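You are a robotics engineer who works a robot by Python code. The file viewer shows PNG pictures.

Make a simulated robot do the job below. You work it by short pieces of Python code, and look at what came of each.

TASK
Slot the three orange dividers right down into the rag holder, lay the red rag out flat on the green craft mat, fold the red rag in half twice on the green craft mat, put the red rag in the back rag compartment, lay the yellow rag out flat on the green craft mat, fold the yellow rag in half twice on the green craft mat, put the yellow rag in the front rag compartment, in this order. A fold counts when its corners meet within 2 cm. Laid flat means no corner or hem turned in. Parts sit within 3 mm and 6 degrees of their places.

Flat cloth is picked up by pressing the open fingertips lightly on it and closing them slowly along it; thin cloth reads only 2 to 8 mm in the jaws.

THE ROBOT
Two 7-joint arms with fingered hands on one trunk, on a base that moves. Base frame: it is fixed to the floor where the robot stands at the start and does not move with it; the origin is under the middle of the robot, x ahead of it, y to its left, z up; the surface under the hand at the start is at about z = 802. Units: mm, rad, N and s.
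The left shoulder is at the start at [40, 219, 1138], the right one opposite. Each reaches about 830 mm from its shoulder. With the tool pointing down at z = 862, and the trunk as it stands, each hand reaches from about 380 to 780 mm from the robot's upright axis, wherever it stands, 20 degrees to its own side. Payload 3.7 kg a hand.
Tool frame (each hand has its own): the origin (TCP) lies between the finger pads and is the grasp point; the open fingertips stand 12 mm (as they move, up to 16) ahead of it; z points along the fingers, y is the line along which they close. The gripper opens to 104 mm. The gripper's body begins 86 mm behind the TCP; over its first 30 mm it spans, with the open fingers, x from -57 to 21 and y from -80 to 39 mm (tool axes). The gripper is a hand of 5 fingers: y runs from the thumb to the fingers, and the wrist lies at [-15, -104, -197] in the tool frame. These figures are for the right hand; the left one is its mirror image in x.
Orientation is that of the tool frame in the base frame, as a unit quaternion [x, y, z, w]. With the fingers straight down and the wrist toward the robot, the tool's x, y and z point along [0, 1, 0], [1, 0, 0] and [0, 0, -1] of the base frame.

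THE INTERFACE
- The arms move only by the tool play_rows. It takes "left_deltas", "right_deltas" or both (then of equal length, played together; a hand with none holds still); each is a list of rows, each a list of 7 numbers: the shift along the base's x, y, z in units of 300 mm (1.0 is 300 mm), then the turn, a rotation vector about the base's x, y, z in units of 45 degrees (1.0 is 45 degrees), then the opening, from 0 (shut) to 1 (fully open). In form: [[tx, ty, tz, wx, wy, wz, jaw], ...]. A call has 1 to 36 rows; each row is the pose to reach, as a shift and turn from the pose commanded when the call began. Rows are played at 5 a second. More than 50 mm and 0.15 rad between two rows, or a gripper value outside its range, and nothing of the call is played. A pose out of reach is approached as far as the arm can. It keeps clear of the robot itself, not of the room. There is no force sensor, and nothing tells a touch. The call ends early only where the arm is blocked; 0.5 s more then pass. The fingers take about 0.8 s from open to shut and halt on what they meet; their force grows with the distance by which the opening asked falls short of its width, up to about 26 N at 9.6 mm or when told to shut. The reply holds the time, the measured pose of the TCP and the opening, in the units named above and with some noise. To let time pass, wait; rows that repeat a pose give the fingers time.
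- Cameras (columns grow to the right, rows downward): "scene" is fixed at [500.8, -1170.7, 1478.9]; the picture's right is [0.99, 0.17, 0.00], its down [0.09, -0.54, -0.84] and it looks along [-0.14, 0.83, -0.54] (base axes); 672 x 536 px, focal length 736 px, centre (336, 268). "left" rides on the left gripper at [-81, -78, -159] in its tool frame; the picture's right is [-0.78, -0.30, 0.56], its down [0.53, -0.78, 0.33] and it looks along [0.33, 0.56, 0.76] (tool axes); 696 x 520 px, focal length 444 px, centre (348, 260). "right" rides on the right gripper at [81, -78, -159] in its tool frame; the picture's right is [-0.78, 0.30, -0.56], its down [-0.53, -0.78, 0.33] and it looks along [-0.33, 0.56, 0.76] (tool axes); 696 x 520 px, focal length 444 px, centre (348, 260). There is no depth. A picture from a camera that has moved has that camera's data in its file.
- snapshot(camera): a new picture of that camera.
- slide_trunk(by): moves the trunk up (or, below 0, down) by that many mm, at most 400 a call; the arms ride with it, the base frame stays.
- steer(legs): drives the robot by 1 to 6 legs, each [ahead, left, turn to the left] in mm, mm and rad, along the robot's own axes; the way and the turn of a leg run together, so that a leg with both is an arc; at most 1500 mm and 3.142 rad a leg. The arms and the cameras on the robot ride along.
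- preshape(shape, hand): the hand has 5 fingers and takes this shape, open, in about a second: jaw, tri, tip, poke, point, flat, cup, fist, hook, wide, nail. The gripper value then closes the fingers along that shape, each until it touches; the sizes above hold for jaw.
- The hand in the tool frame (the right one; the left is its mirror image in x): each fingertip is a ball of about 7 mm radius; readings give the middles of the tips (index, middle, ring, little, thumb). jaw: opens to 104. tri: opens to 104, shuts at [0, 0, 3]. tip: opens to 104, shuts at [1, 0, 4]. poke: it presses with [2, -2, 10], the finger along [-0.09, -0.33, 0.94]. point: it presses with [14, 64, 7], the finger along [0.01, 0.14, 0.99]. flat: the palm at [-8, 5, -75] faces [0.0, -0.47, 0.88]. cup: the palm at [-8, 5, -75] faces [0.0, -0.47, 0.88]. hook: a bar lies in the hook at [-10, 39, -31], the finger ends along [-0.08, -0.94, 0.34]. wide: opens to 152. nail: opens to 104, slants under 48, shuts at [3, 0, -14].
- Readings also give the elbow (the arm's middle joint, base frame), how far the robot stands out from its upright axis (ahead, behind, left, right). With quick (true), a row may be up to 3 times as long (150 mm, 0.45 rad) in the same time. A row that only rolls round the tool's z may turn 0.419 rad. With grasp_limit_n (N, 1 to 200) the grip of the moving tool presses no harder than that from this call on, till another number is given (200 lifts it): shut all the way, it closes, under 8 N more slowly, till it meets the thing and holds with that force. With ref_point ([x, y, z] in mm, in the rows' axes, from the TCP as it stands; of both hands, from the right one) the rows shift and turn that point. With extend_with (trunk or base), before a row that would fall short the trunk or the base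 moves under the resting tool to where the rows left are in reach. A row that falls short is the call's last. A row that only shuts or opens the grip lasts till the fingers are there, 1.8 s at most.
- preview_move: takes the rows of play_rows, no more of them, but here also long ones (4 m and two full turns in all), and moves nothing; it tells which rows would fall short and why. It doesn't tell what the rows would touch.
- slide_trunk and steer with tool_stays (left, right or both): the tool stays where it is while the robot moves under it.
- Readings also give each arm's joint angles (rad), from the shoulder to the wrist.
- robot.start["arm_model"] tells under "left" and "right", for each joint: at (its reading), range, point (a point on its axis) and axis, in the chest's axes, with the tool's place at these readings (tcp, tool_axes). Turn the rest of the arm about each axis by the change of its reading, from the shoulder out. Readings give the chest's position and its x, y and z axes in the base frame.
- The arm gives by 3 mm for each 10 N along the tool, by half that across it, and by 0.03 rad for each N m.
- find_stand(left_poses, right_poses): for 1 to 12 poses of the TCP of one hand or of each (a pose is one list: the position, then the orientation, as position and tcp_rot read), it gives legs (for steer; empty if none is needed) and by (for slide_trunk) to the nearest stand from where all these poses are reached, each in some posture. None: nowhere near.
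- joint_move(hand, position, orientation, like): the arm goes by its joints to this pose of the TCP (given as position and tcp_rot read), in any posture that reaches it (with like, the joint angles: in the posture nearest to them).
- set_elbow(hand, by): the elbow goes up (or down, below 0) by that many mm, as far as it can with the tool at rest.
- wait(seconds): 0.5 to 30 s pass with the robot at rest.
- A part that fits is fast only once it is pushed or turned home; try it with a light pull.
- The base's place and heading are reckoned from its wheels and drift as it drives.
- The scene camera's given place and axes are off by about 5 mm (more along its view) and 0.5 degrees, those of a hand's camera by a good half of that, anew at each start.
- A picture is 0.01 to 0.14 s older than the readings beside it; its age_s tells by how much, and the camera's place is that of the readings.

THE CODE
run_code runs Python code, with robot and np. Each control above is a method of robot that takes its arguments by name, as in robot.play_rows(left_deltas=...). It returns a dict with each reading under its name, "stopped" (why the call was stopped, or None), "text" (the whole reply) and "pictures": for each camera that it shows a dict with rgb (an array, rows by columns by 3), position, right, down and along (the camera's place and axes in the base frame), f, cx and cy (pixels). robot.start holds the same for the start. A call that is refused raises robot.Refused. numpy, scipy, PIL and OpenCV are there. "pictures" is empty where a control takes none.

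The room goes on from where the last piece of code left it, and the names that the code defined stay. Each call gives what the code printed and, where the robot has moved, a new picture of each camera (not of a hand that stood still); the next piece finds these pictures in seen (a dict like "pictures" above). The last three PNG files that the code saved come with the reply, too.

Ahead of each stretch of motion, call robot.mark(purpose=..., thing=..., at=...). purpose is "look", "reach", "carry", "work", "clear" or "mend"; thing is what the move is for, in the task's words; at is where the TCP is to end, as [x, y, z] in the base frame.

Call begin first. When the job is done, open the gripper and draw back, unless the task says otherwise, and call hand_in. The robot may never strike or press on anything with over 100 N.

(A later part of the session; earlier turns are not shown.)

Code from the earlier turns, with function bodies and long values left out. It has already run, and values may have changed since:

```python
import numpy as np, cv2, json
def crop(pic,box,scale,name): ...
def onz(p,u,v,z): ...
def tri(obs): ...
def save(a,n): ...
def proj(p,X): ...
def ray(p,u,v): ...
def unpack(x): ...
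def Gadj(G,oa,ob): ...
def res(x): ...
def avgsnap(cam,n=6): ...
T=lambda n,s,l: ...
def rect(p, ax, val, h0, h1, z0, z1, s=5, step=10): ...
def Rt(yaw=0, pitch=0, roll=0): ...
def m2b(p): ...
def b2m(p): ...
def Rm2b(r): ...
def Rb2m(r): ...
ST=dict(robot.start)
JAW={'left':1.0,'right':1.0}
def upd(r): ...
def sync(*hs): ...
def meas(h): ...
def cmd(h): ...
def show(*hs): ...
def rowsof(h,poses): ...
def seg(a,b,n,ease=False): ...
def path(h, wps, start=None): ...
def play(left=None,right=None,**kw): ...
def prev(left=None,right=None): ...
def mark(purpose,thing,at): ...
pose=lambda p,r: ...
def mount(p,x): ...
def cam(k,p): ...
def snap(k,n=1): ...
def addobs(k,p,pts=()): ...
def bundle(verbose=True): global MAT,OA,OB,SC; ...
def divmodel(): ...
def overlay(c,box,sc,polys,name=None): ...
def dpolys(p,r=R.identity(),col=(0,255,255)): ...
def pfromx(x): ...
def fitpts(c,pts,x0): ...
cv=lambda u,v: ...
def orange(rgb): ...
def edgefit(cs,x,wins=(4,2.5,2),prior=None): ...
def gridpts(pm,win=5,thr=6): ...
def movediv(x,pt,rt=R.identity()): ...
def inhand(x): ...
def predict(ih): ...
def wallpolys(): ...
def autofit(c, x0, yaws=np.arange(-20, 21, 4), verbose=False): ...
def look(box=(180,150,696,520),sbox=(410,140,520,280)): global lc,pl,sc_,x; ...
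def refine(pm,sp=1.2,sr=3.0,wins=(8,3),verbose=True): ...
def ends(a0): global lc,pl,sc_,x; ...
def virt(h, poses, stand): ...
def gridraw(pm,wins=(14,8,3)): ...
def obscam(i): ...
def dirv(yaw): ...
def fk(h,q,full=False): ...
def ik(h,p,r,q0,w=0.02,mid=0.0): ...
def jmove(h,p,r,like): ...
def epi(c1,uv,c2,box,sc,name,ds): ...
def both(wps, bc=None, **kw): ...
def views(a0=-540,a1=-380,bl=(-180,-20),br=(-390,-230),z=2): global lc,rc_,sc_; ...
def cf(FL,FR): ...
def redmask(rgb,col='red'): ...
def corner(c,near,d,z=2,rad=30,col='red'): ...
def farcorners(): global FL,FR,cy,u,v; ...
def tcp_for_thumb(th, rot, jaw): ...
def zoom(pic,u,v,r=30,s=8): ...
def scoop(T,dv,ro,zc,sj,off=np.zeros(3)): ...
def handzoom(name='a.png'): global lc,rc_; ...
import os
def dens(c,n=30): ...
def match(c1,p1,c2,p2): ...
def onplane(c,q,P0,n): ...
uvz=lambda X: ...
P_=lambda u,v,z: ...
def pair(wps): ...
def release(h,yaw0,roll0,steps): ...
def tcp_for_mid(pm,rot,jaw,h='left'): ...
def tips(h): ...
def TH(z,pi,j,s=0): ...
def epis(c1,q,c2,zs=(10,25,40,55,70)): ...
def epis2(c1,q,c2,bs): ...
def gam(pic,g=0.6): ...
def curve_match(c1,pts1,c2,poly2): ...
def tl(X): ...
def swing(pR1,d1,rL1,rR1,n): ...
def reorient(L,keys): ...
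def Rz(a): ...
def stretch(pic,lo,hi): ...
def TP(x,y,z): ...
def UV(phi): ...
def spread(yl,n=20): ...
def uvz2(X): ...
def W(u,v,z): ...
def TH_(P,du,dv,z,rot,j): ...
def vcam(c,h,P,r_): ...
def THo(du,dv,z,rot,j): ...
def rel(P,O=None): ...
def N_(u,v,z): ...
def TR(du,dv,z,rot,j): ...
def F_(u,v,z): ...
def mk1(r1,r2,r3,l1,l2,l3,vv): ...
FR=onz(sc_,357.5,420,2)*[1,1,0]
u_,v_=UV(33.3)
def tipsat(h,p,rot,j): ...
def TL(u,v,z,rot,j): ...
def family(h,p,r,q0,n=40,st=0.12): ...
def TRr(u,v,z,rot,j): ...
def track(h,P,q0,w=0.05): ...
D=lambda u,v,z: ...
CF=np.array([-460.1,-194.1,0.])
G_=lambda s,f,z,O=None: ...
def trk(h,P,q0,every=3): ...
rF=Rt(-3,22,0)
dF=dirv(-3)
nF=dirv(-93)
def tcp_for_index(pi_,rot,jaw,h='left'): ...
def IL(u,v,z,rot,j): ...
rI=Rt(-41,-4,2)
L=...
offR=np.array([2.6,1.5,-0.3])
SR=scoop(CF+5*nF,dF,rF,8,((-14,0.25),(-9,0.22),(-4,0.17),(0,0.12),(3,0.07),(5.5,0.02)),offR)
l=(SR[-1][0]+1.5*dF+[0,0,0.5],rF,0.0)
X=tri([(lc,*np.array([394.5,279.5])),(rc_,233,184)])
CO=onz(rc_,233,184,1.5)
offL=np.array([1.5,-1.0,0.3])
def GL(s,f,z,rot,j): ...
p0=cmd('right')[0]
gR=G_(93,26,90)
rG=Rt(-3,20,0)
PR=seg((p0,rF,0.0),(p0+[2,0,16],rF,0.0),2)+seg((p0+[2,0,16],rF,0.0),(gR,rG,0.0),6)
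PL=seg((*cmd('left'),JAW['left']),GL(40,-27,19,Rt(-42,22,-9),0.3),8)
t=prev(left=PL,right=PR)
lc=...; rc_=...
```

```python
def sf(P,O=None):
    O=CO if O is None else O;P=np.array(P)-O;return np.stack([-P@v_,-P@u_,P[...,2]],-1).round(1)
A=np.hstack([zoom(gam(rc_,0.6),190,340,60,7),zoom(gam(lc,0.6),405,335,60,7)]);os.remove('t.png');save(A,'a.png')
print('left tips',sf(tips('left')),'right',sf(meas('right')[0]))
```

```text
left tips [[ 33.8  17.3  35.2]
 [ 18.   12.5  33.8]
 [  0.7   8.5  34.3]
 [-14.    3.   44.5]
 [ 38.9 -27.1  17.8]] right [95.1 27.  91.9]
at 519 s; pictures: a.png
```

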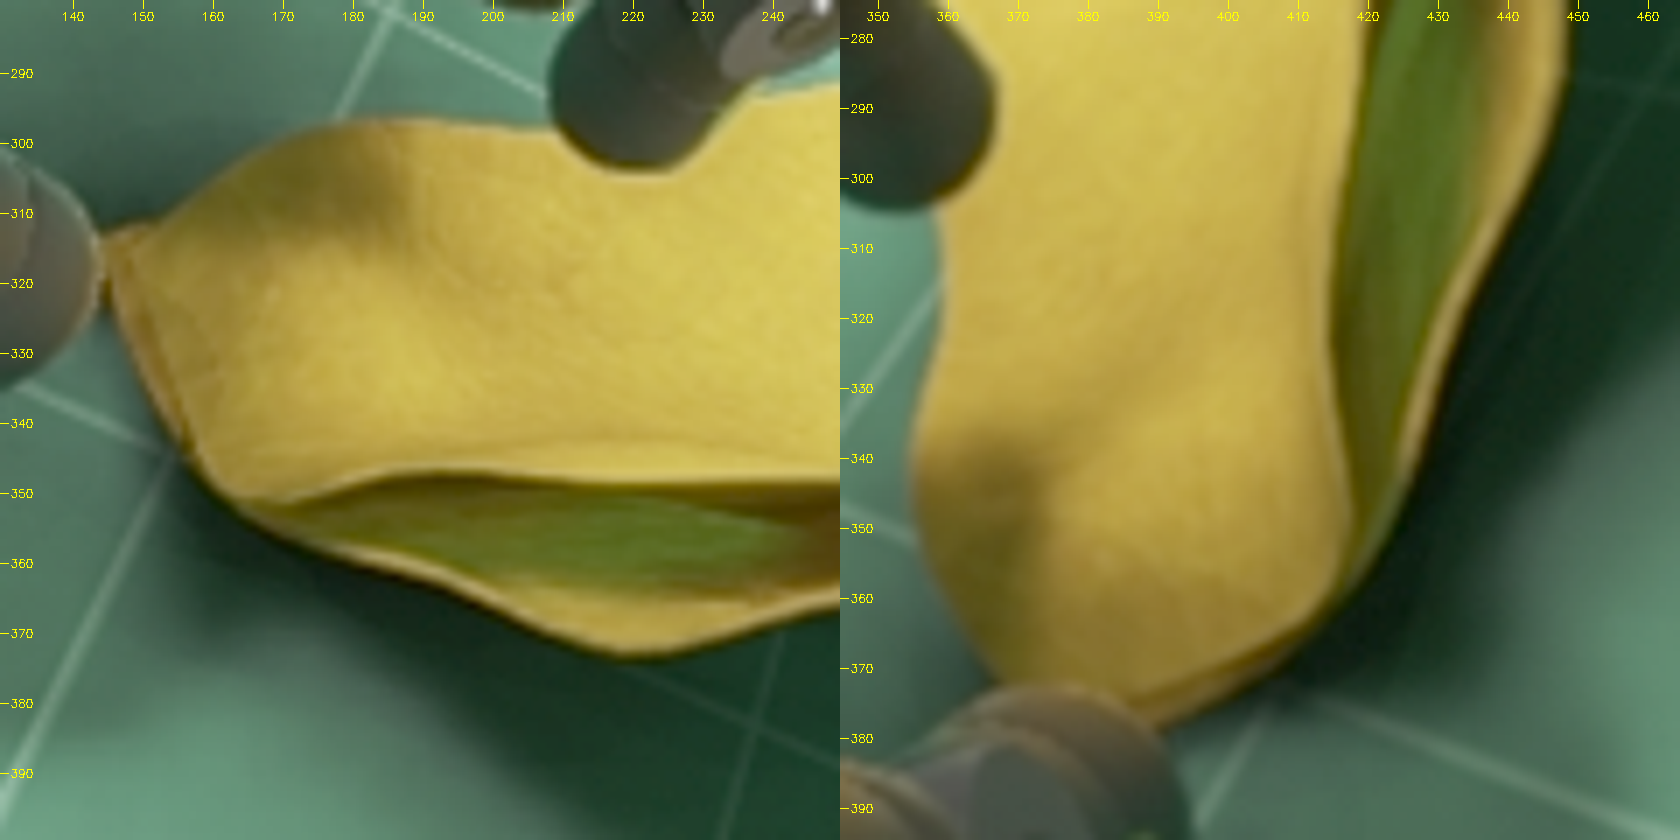

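```python
import io,contextlib
def cm(*a):
    with contextlib.redirect_stdout(io.StringIO()) as f: H=curve_match(*a)
    e=[l.split()[-1] for l in f.getvalue().strip().split('\n')]
    return H,e
H,e=cm(rc_,[(150,334),(156,344),(163,351.5),(175,357.5),(192,362),(205,368),(220,372.5),(240,368),(262,365),(290,353),(315,343)],lc,[(375,385),(390,378),(402,372),(412,364),(420,354),(426,340),(432,320),(440,304),(447,285),(446,262),(442,240),(439,205),(428,180),(423,155)]);print(sf(H),e)
H,e=cm(rc_,[(152,328),(157,342),(165,350.5),(178,349),(195,346.5),(220,348),(260,348),(290,340)],lc,[(375,380),(388,374),(402,368),(412,361),(417.5,350),(415,330),(415,312),(419,280),(421,245),(423,210),(415,175),(412,155)]);print(sf(H),e)
print('BL',sf(onz(rc_,142.5,314,1.5)),'TL',sf(onz(rc_,149,315,4)))
```

```text
[[  38.    -9.5    3.5]
 [  45.    -8.6    5.6]
 [  51.5   -7.9    9.8]
 [  58.1   -5.6   15.6]
 [  65.3   -2.7   24.8]
 [  71.7   -0.4   30.7]
 [  75.7    5.1   33.4]
 [  46.5   66.5  -37.1]
 [ -12.   198.4 -182. ]
 [  85.1   18.5   69.2]
 [ 252.5 -345.2  444.6]] ['0.0', '0.0', '0.0', '0.0', '0.0', '0.0', '0.2', '0.0', '0.0', '0.0', '0.0']
[[  34.3   -7.7    3.1]
 [  44.8   -8.7    7.3]
 [  53.4   -9.3   14.8]
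 [  38.    15.   -17.4]
 [   3.5   68.1  -88.2]
 [ -53.2  174.9 -216.4]
 [  80.5    5.1   67.3]
 [ 329.7 -463.5  598.5]] ['0.0', '0.0', '0.0', '0.0', '0.0', '0.0', '0.2', '0.0']
BL [ 24.7 -10.3   1.5] TL [26.8 -8.2  4. ]
at 519 s; pictures: none, as the robot has not moved
```

```python
CO=onz(rc_,142.5,314,1.5);CO[2]=0;print(CO,sf(meas('right')[0]))
offL=np.array([1.5,-1.0,0.9])
PL=path('left',[(*GL(31,-14,11.5,Rt(-42,22,-9),0.3),10),(*GL(40,-4,8.5,Rt(-41,22,-10),0.3),8),(*GL(41,17,8.5,Rt(-41,22,-10),0.3),7),(*GL(33,18,8.5,Rt(-43,22,-9),0.3),5),(*GL(25,17,8.5,Rt(-46,22,-8),0.3),5)])
p0,r0=cmd('right');PR=seg((p0,r0,0.0),(p0-9*v_+[0,0,-7],r0,0.0),5)
t=prev(left=PL,right=PR);print(len(PL),t[:300])
if t.startswith('every'):
    mark('reach','yellow rag',PL[-1][0]);play(left=PL,right=PR);show()
    lc=refine(snap('left',6),verbose=False);sc_=snap('scene',10);rc_=refine(snap('right',6),verbose=False)
    crop(gam(rc_,0.6),(120,230,340,400),4.5,'a.png');crop(gam(lc,0.6),(300,270,500,450),4.5,'b.png');crop(gam(sc_,0.8),(220,270,320,350),9,'c.png');print(sf(tips('left')))
```

```text
[-386.13 -135.92    0.  ] [70.4 37.3 91.9]
12 every row is in reach
left fingertips at the last pose, as now bent (base frame): [[282.0, -348.0, 829.0], [294.0, -337.0, 827.0], [308.0, -326.0, 829.0], [319.0, -316.0, 839.0], [258.0, -311.0, 812.0]]
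right fingertips at the last pose, as now bent (base frame): [[228.0, -349.0, 884.0], [226.0, -36
left at [-383.05 -177.73   20.29] err [-1.67  1.95 -0.24] rot err deg [0.06 0.21 0.03] gap 32.6 q [1.223, 0.993, -1.785, 2.044, 0.368, -0.278, 1.03] t 524.1
right at [-430.35 -209.31   83.59] err [ 0.43 -0.61  0.59] rot err deg [-0.43  0.42  0.32] gap 0.0 q [1.36, 0.058, -1.798, 2.117, 0.389, -1.981, 1.977] t 524.1
[[ 22.4  60.7  25.6]
 [  6.2  57.   24.3]
 [-11.3  54.2  25.1]
 [-26.4  49.7  35.4]
 [ 24.1  16.1   8.2]]
at 525 s; pictures: scene, right, left, a.png, b.png, c.png
```

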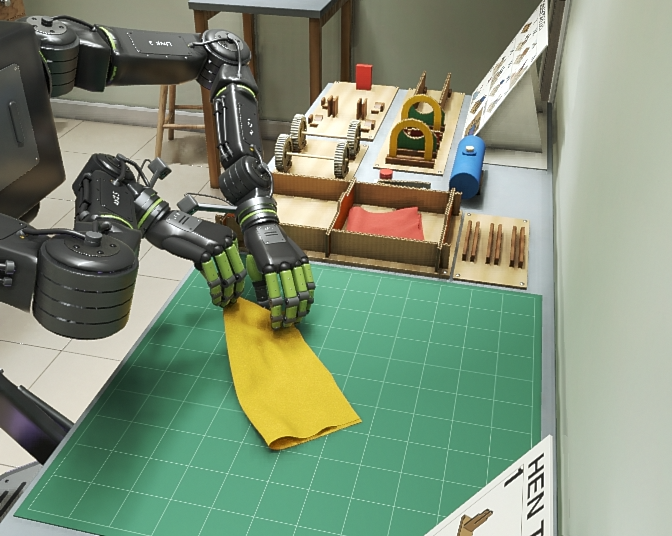

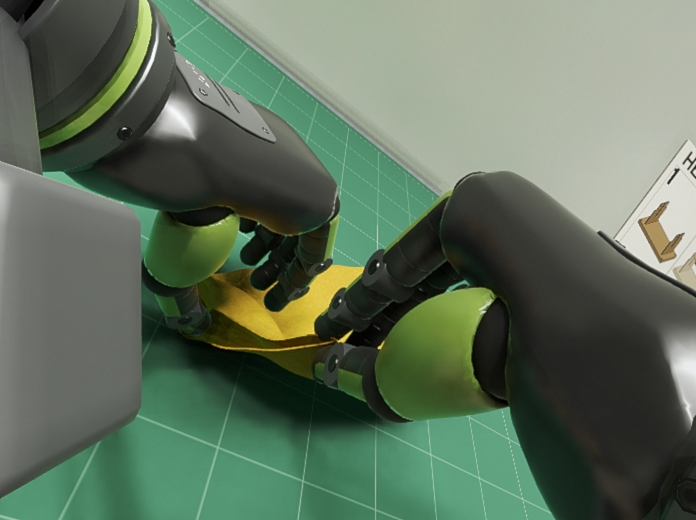

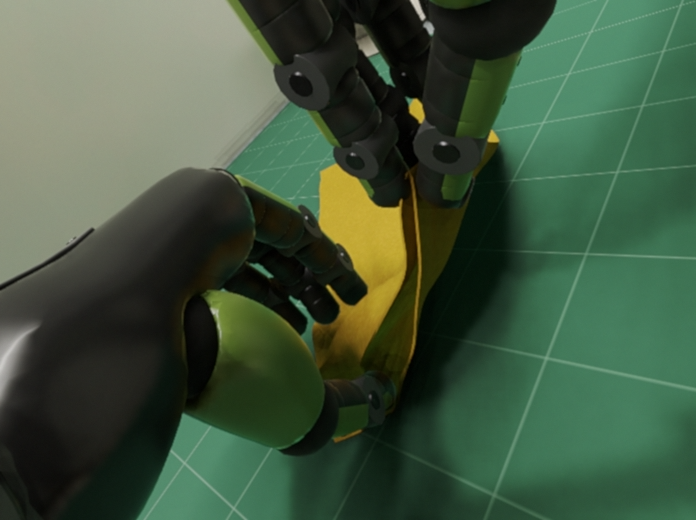

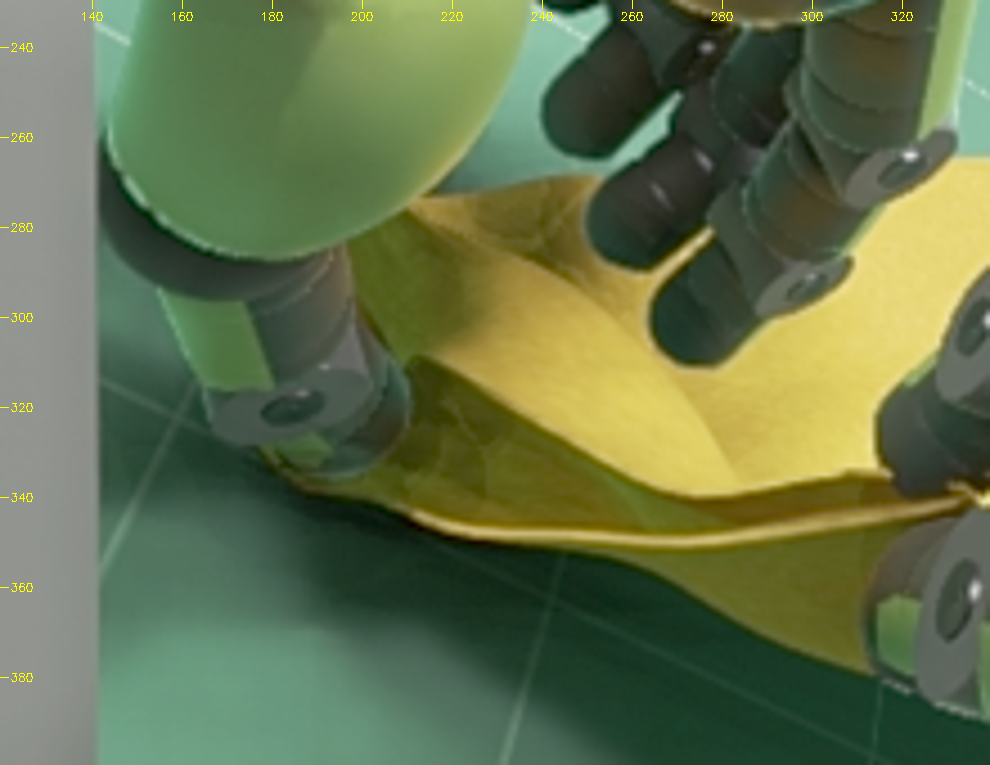

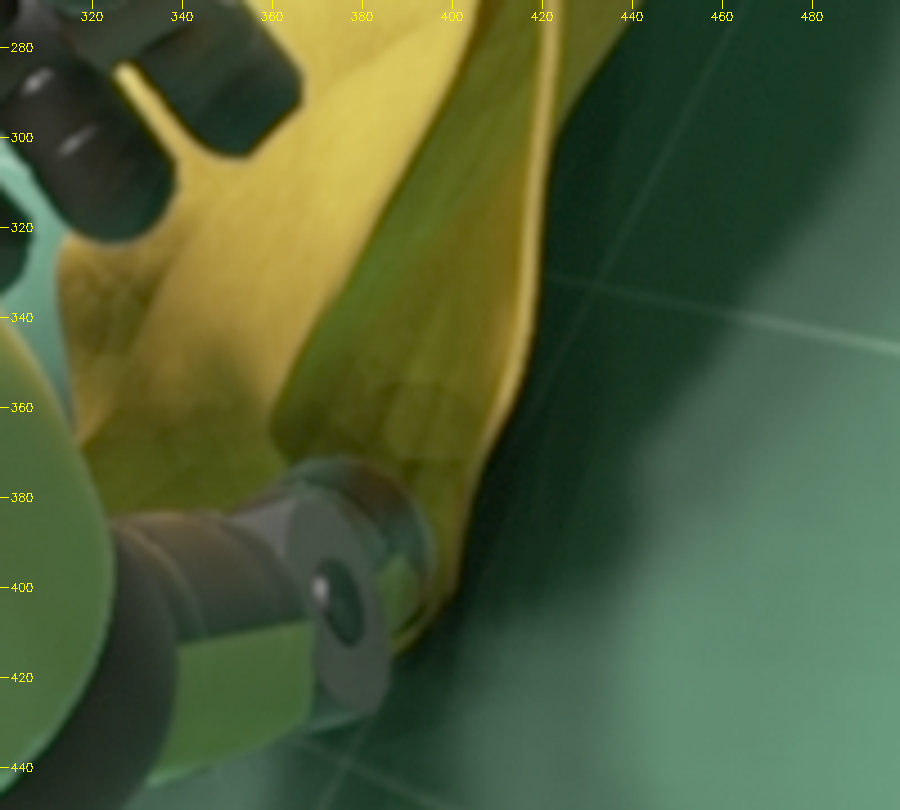

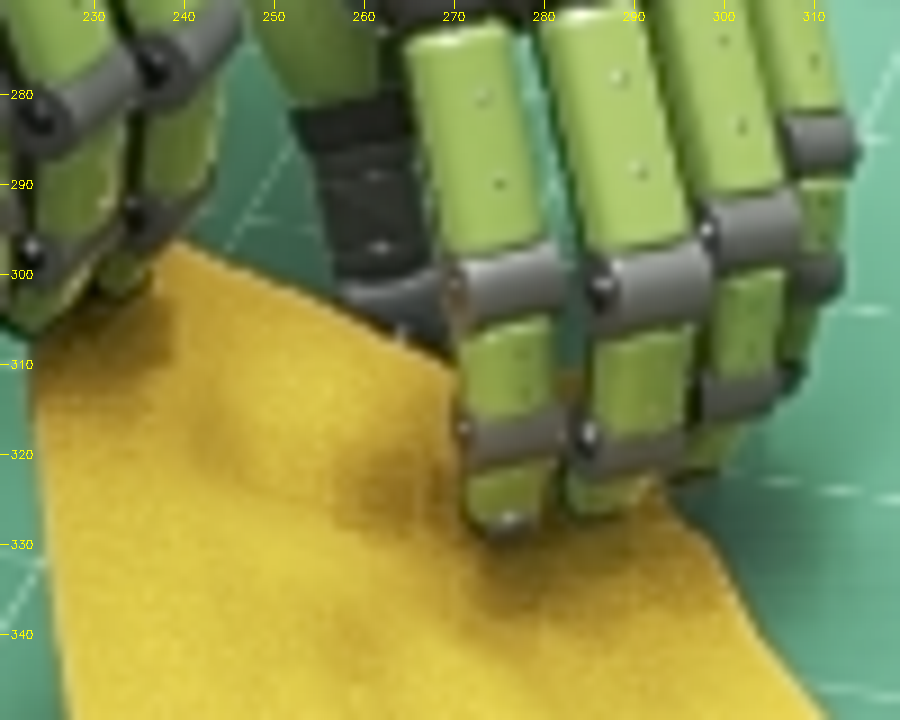

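```python
lc=refine(snap('left',12),verbose=False);rc_=refine(snap('right',12),verbose=False);sc_=snap('scene',12)
A=np.hstack([zoom(gam(rc_,0.45),215,310,55,7.5),zoom(gam(lc,0.45),365,395,55,7.5)]);os.remove('t.png');save(A,'a.png')
H,e=cm(lc,[(392,411),(399,400),(403,380),(409,365),(415,345),(418,320),(421,280),(420,250)],rc_,[(176,329),(183,336),(195,339),(210,343.5),(225,348),(250,349),(275,349.5),(300,345),(330,340)]);print(sf(H),e)
H,e=cm(lc,[(361,366),(363,355),(375,335),(390,308),(403,280),(407,255)],rc_,[(208,311),(213,308.5),(225,315),(245,328),(262,337),(280,340),(300,336),(315,334)]);print(sf(H),e)
print('BL',sf(onz(lc,333,440,1.5)),sf(onz(lc,360,432,1.5)))
print(proj(rc_,tips('left')).round(),proj(lc,tips('left')).round())
```

```text
[[ 25.1  14.1  -0.2]
 [  5.3  51.2 -48. ]
 [ 36.8  17.1  13.1]
 [ 32.8  35.4  -2.4]
 [ 52.8  11.1  37.2]
 [ 69.  -12.1  72.1]
 [ 83.3 -36.  104.7]
 [ 89.2 -49.  119.9]] ['0.0', '0.0', '0.0', '0.0', '0.6', '0.2', '0.0', '0.0']
[[30.1 13.  33. ]
 [31.2 16.9 33.8]
 [38.5 20.2 38.1]
 [49.8 20.  48.2]
 [54.9 31.7 47.5]
 [65.3 19.1 67. ]] ['0.0', '0.0', '0.0', '0.0', '0.0', '0.2']
BL [-1.5  7.1  1.5] [11.4  7.6  1.5]
[[274. 304.]
 [260. 282.]
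 [248. 257.]
 [243. 227.]
 [191. 324.]] [[358. 292.]
 [329. 311.]
 [296. 326.]
 [256. 331.]
 [380. 397.]]
at 530 s; pictures: a.png
```

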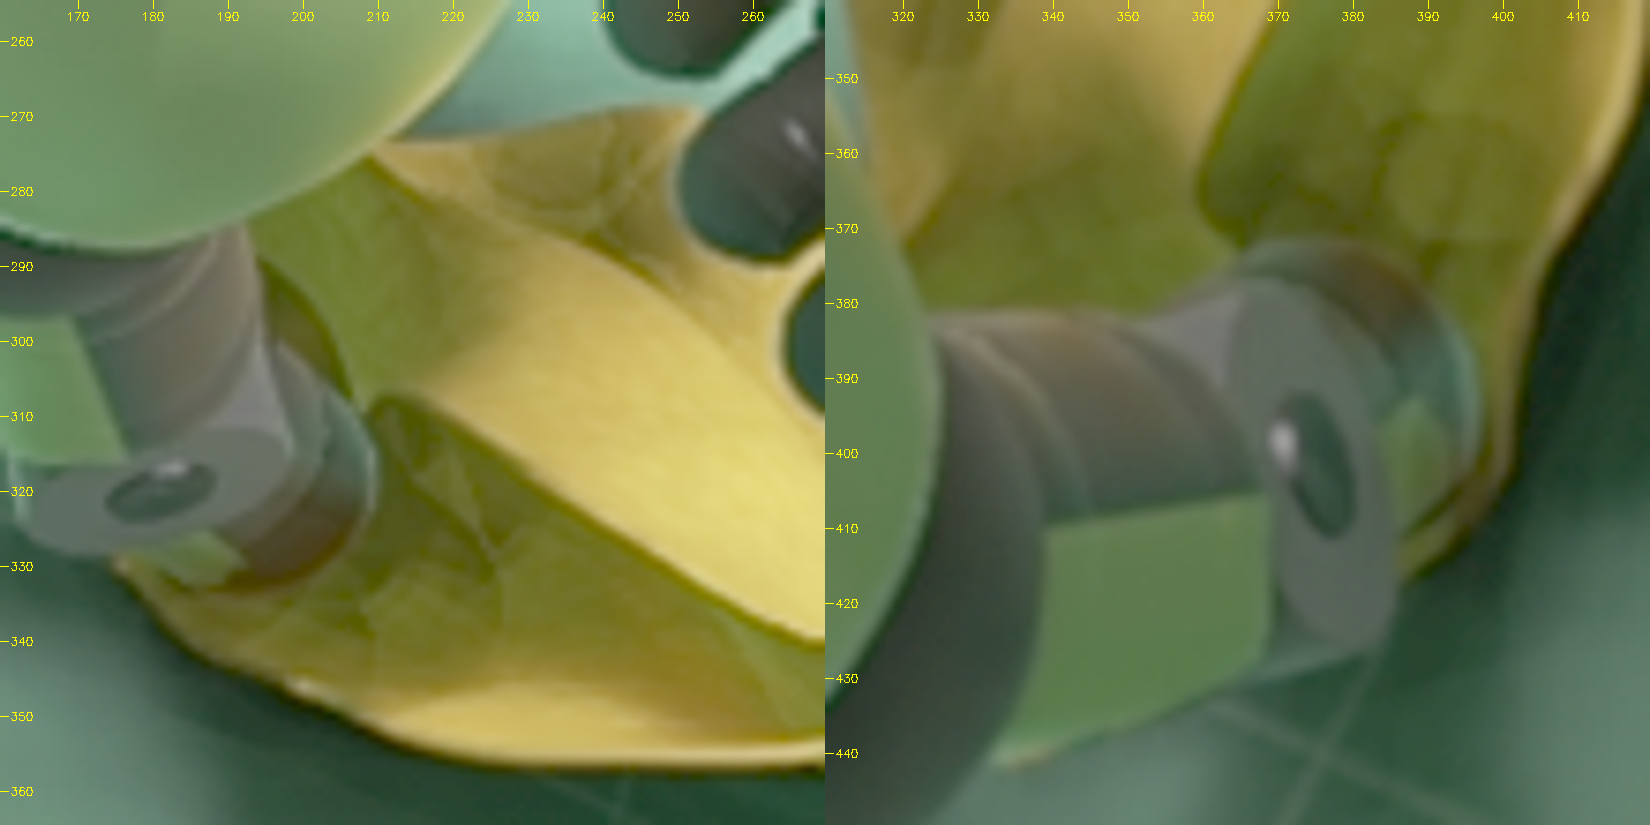

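```python
offL=np.array([1.5,-1.5,0.5]);rH=Rt(-44,22,-8)
PL=path('left',[(*GL(24,9,9.0,Rt(-46,22,-8),0.3),4),(*GL(24,-3,12.5,rH,0.3),5),(*GL(25,-20,15,rH,0.3),7)])
mark('mend','yellow rag',PL[-1][0]);play(left=PL);show()
lc=refine(snap('left',6),verbose=False);sc_=snap('scene',10);rc_=refine(snap('right',6),verbose=False)
crop(gam(rc_,0.6),(120,230,340,400),4.5,'a.png');crop(gam(lc,0.6),(300,170,500,420),4,'b.png');crop(gam(sc_,0.8),(220,270,320,350),9,'c.png');print(sf(tips('left')))
```

```text
left at [-403.89 -148.09   27.19] err [-2.7   0.64  0.56] rot err deg [0.11 0.1  0.27] gap 30.7 q [1.178, 1.122, -1.754, 2.14, 0.33, -0.279, 1.031] t 531.8
right at [-430.34 -209.41   83.59] err [ 0.44 -0.71  0.59] rot err deg [-0.43  0.42  0.32] gap 0.0 q [1.36, 0.059, -1.798, 2.117, 0.389, -1.979, 1.977] t 531.8
[[ 22.5  24.4  32.5]
 [  6.5  20.2  31.2]
 [-10.9  16.7  32. ]
 [-25.6  11.7  42.4]
 [ 26.  -20.   15.1]]
at 532 s; pictures: scene, left, a.png, b.png, c.png
```

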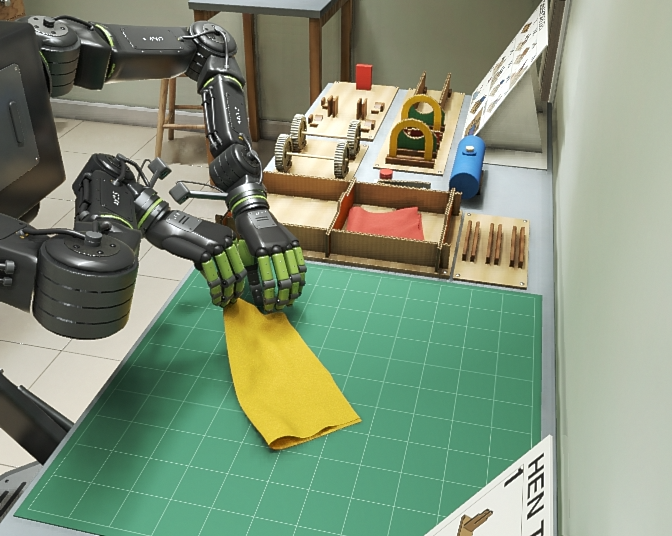

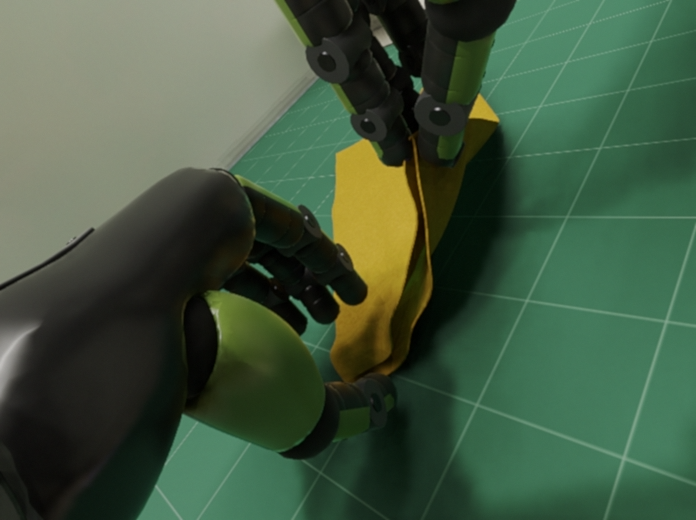

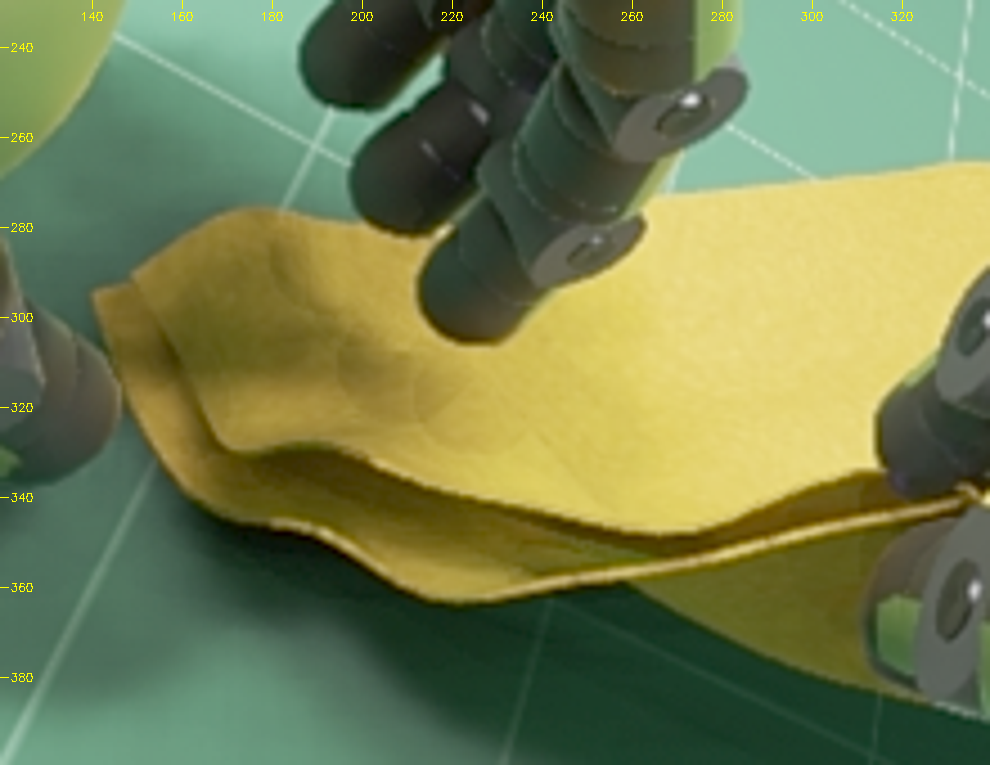

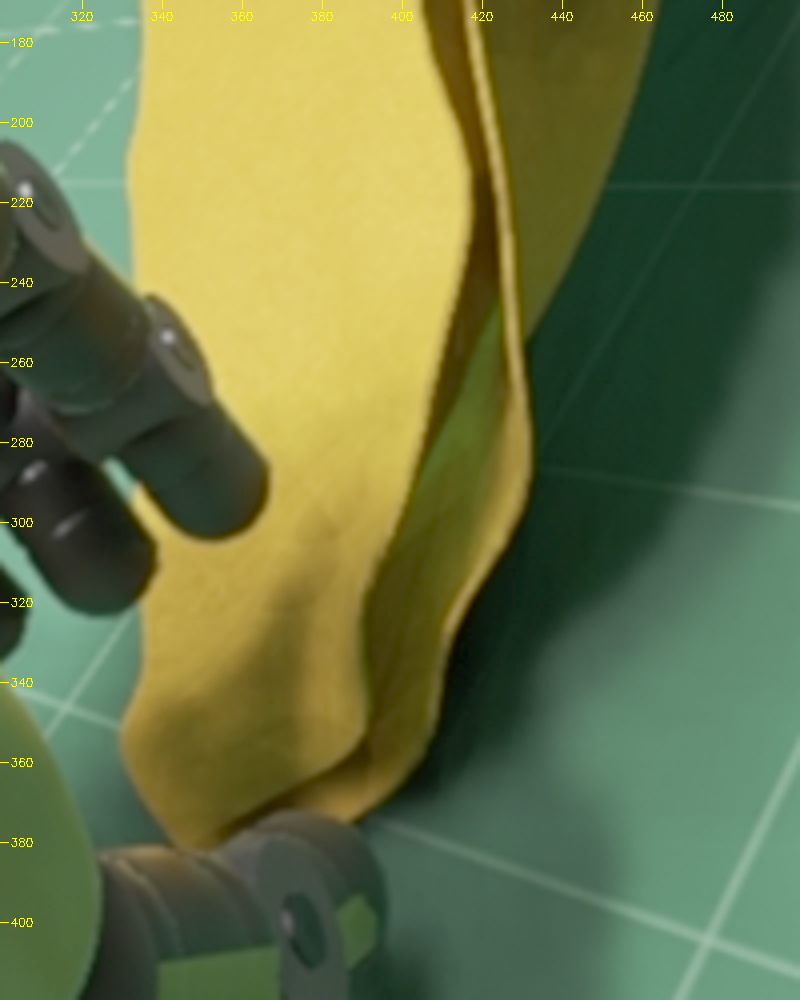

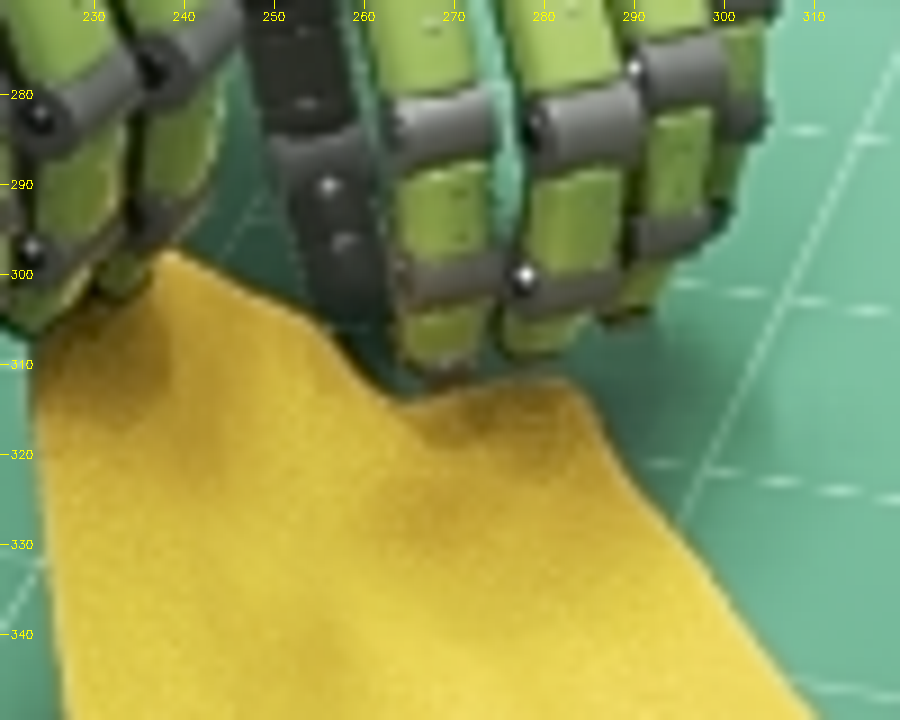

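```python
H,e=cm(lc,[(390,374),(399,366),(406,354),(409,338),(413,323),(422,309),(430,296),(431,275),(428,250),(424,215)],rc_,[(146,315),(153,330),(160,338),(170,344.5),(182,346),(192,349),(203,357),(212,362),(222,363),(240,360),(265,355),(290,349),(330,340)]);print(sf(H),e)
H,e=cm(lc,[(360,375),(375,366),(388,357),(391,345),(390,325),(396,300),(405,275),(414,235)],rc_,[(149,291),(157,304),(163,318),(168,327),(174,330),(185,328),(198,330),(215,338),(240,344),(265,348),(280,346)]);print(sf(H),e)
print('BL',sf(onz(rc_,140,294.5,1.5)),'TL',sf(onz(rc_,149,290.5,4)))
```

```text
[[ 23.3  -1.2   1.7]
 [ 28.6   0.4   3.3]
 [ 34.7   1.2   8.8]
 [ 41.4   0.1  19.4]
 [ 45.5   3.1  23.9]
 [ 51.2   5.7  27.3]
 [ 56.1   8.7  29.8]
 [ 65.8  -4.6  52. ]
 [ 75.  -22.4  76.7]
 [ 83.  -36.8  97.7]] ['0.0', '0.0', '0.0', '0.0', '0.0', '0.0', '0.0', '0.0', '0.0', '0.0']
[[  5.1   5.6  -1.9]
 [ 15.8   4.7   2.5]
 [ 23.9   5.5   5.1]
 [ 31.9   1.2  17.1]
 [ 46.4 -14.5  45.2]
 [ 45.7   3.   39.2]
 [ 53.7   5.6  47.2]
 [ 63.5  10.1  59.7]] ['0.0', '0.0', '0.0', '0.0', '0.0', '0.0', '0.0', '0.0']
BL [ 1.6 -4.   1.5] TL [ 0.5 -0.1  4. ]
at 532 s; pictures: none, as the robot has not moved
```

```python
offL=np.array([2.2,-0.8,0.2]);rJ=Rt(-42,22,-12)
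PL=path('left',[(*GL(48,-15,11,rJ,0.3),10),(*GL(52,-4,8.4,rJ,0.3),7),(*GL(51,19,8.4,rJ,0.3),7)])
t=prev(left=PL);print(len(PL),t[:400])
if t.startswith('every'):
    mark('reach','yellow rag',PL[-1][0]);play(left=PL);show()
    lc=refine(snap('left',6),verbose=False);sc_=snap('scene',10);rc_=refine(snap('right',6),verbose=False)
    crop(gam(rc_,0.6),(120,230,340,400),4.5,'a.png');crop(gam(lc,0.6),(280,220,480,470),4,'b.png');crop(gam(sc_,0.8),(140,170,320,350),5,'c.png');print(sf(tips('left')))
```

```text
9 every row is in reach
left fingertips at the last pose, as now bent (base frame): [[263.0, -361.0, 829.0], [275.0, -349.0, 825.0], [288.0, -338.0, 826.0], [300.0, -326.0, 835.0], [237.0, -325.0, 811.0]]
left at [-403.03 -193.65   19.69] err [-2.84  0.59 -0.02] rot err deg [0.16 0.3  0.14] gap 34.0 q [1.1, 0.986, -1.688, 2.098, 0.281, -0.351, 1.134] t 534.1
right at [-430.24 -209.5    83.49] err [ 0.55 -0.8   0.49] rot err deg [-0.43  0.42  0.32] gap 0.0 q [1.354, 0.058, -1.806, 2.114, 0.384, -1.977, 1.981] t 534.1
[[46.4 63.  25.3]
 [30.4 58.6 23. ]
 [13.1 55.  22.6]
 [-2.4 49.8 32. ]
 [51.9 17.8  9. ]]
at 534 s; pictures: scene, left, a.png, b.png, c.png
```

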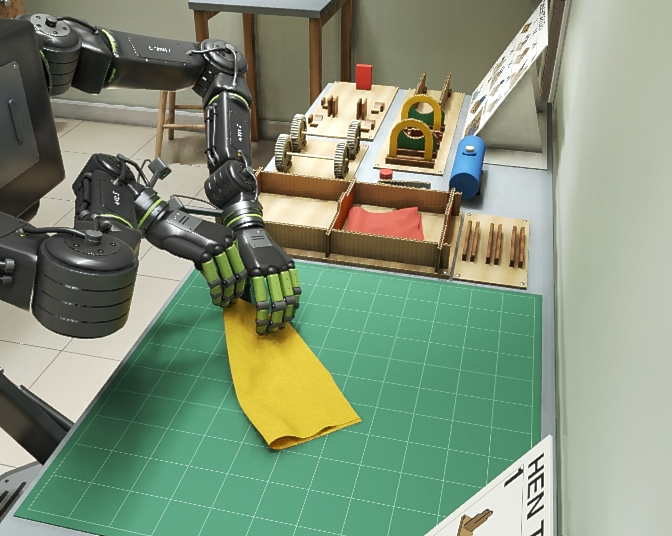

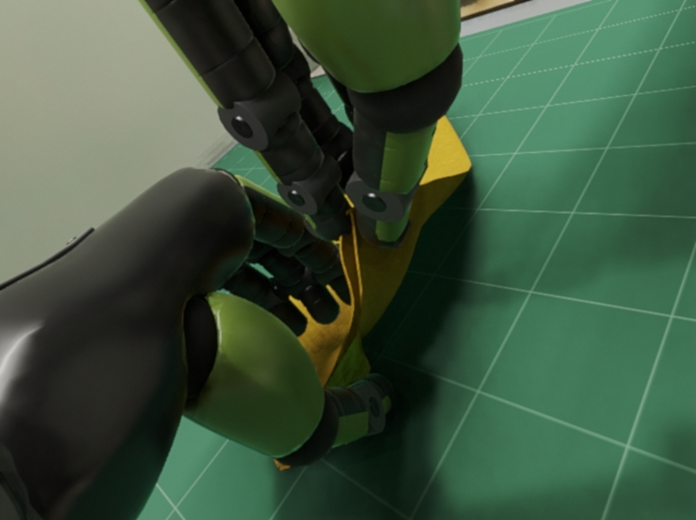

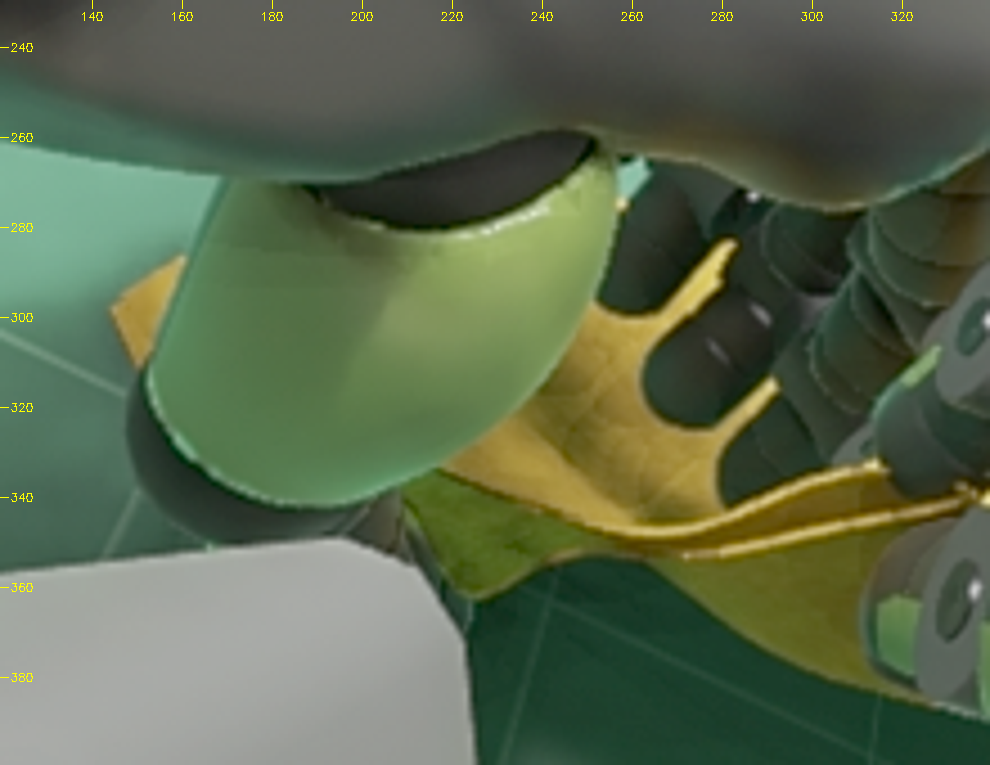

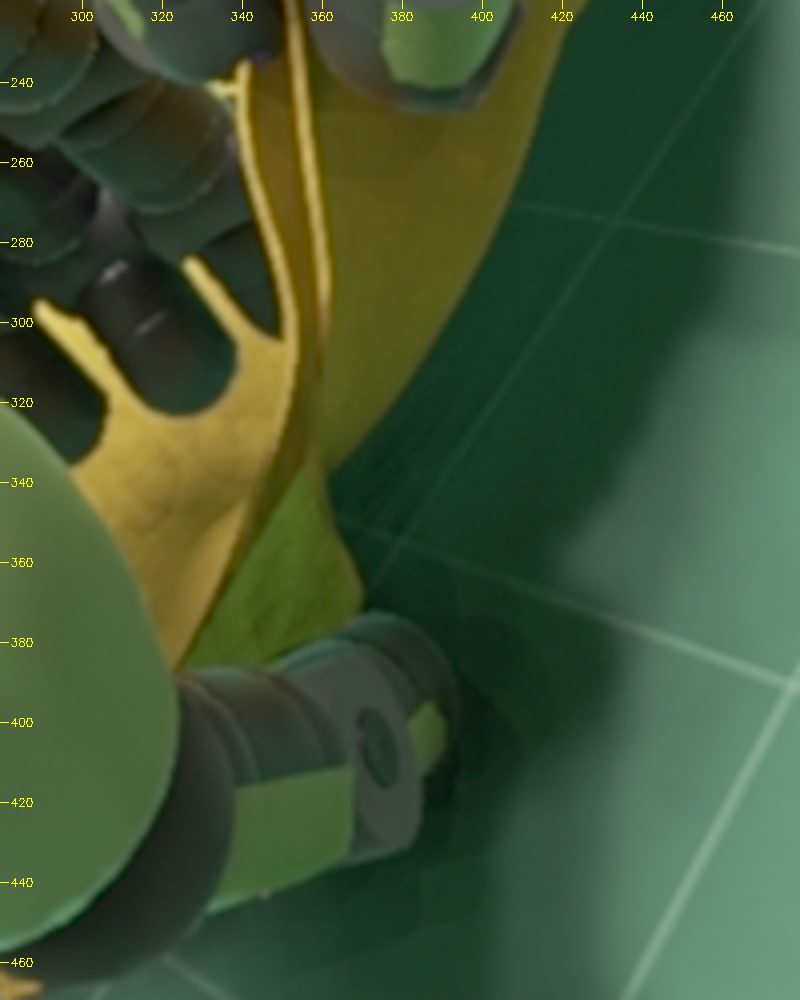

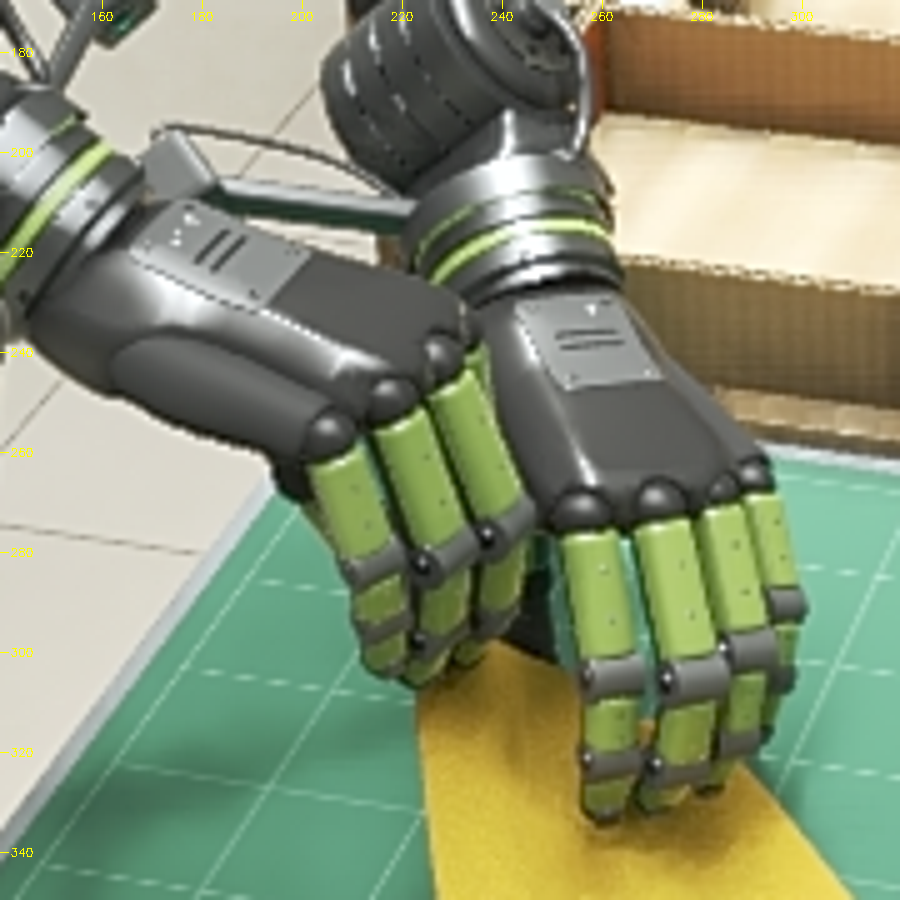

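```python
for o in ([(lc,370,369),(rc_,225,363)],[(lc,359,338),(rc_,255,352)],[(lc,325,385),(rc_,214,333)]):
    X=tri(o);print(sf(X[0]),X[1])
print('corner',sf(onz(rc_,144,298,1.5)),sf(onz(lc,283,469,1.5)))
A=np.hstack([zoom(gam(rc_,0.45),230,345,35,11),zoom(gam(lc,0.45),360,380,45,770/90)]);os.remove('t.png');save(A,'a.png')
```

```text
[57.6 14.7 31. ] [0.0, 0.0]
[51.7 33.2 29.1] [1.5, 1.5]
[45.1  7.3 38.6] [1.0, 1.0]
corner [ 3.5 -2.1  1.5] [ 5.1 -1.6  1.5]
at 534 s; pictures: a.png
```

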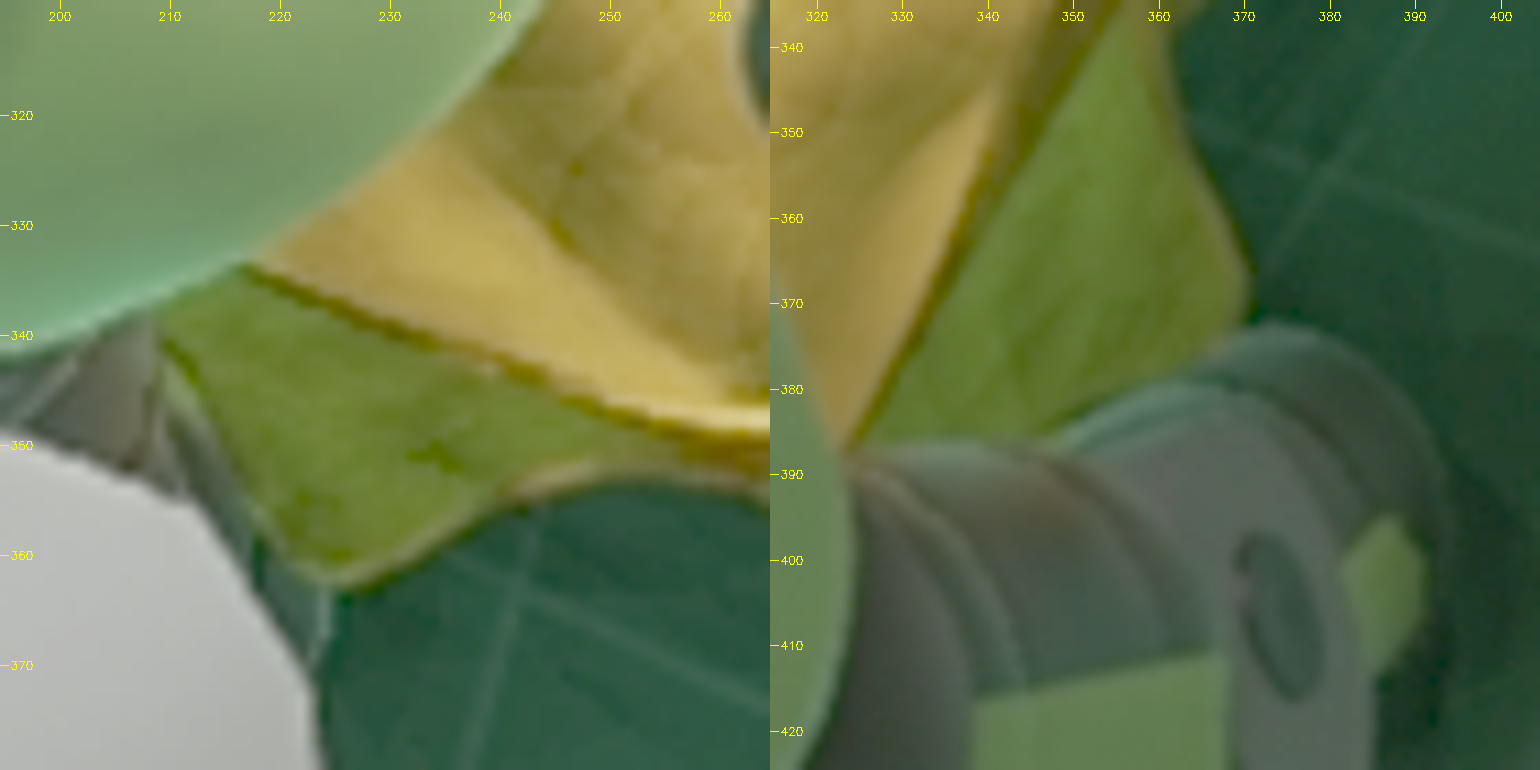

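```python
offL=np.array([2.0,-1.2,0.3])
PL=path('left',[(*GL(44,21,8.4,Rt(-42,26,-11),0.3),4),(*GL(32,20,8.4,Rt(-44,27,-9),0.3),4),(*GL(23,17,8.4,Rt(-47,26,-7),0.3),4)])
t=prev(left=PL);print(len(PL),t[:60])
if t.startswith('every'):
    play(left=PL);show()
    lc=refine(snap('left',6),verbose=False);sc_=snap('scene',10);rc_=refine(snap('right',6),verbose=False)
    crop(gam(rc_,0.55),(120,230,340,400),4.5,'a.png');crop(gam(lc,0.55),(280,250,480,470),4.3,'b.png');crop(gam(sc_,0.8),(220,270,320,350),9,'c.png');print(sf(tips('left')))
```

```text
8 every row is in reach
left fingertips at the last pose, as n
left at [-381.16 -177.59   20.89] err [-1.08  0.87 -0.38] rot err deg [-0.1   0.08  0.25] gap 30.4 q [1.086, 1.016, -1.67, 2.039, 0.199, -0.23, 1.094] t 536.0
right at [-430.24 -209.5    83.59] err [ 0.55 -0.8   0.59] rot err deg [-0.43  0.42  0.32] gap 0.0 q [1.354, 0.058, -1.806, 2.114, 0.384, -1.977, 1.981] t 536.0
[[ 21.   61.1  27.7]
 [  4.8  57.6  26.7]
 [-12.8  54.9  27.8]
 [-27.5  49.8  38.2]
 [ 22.7  18.2   7.8]]
at 536 s; pictures: scene, left, a.png, b.png, c.png
```

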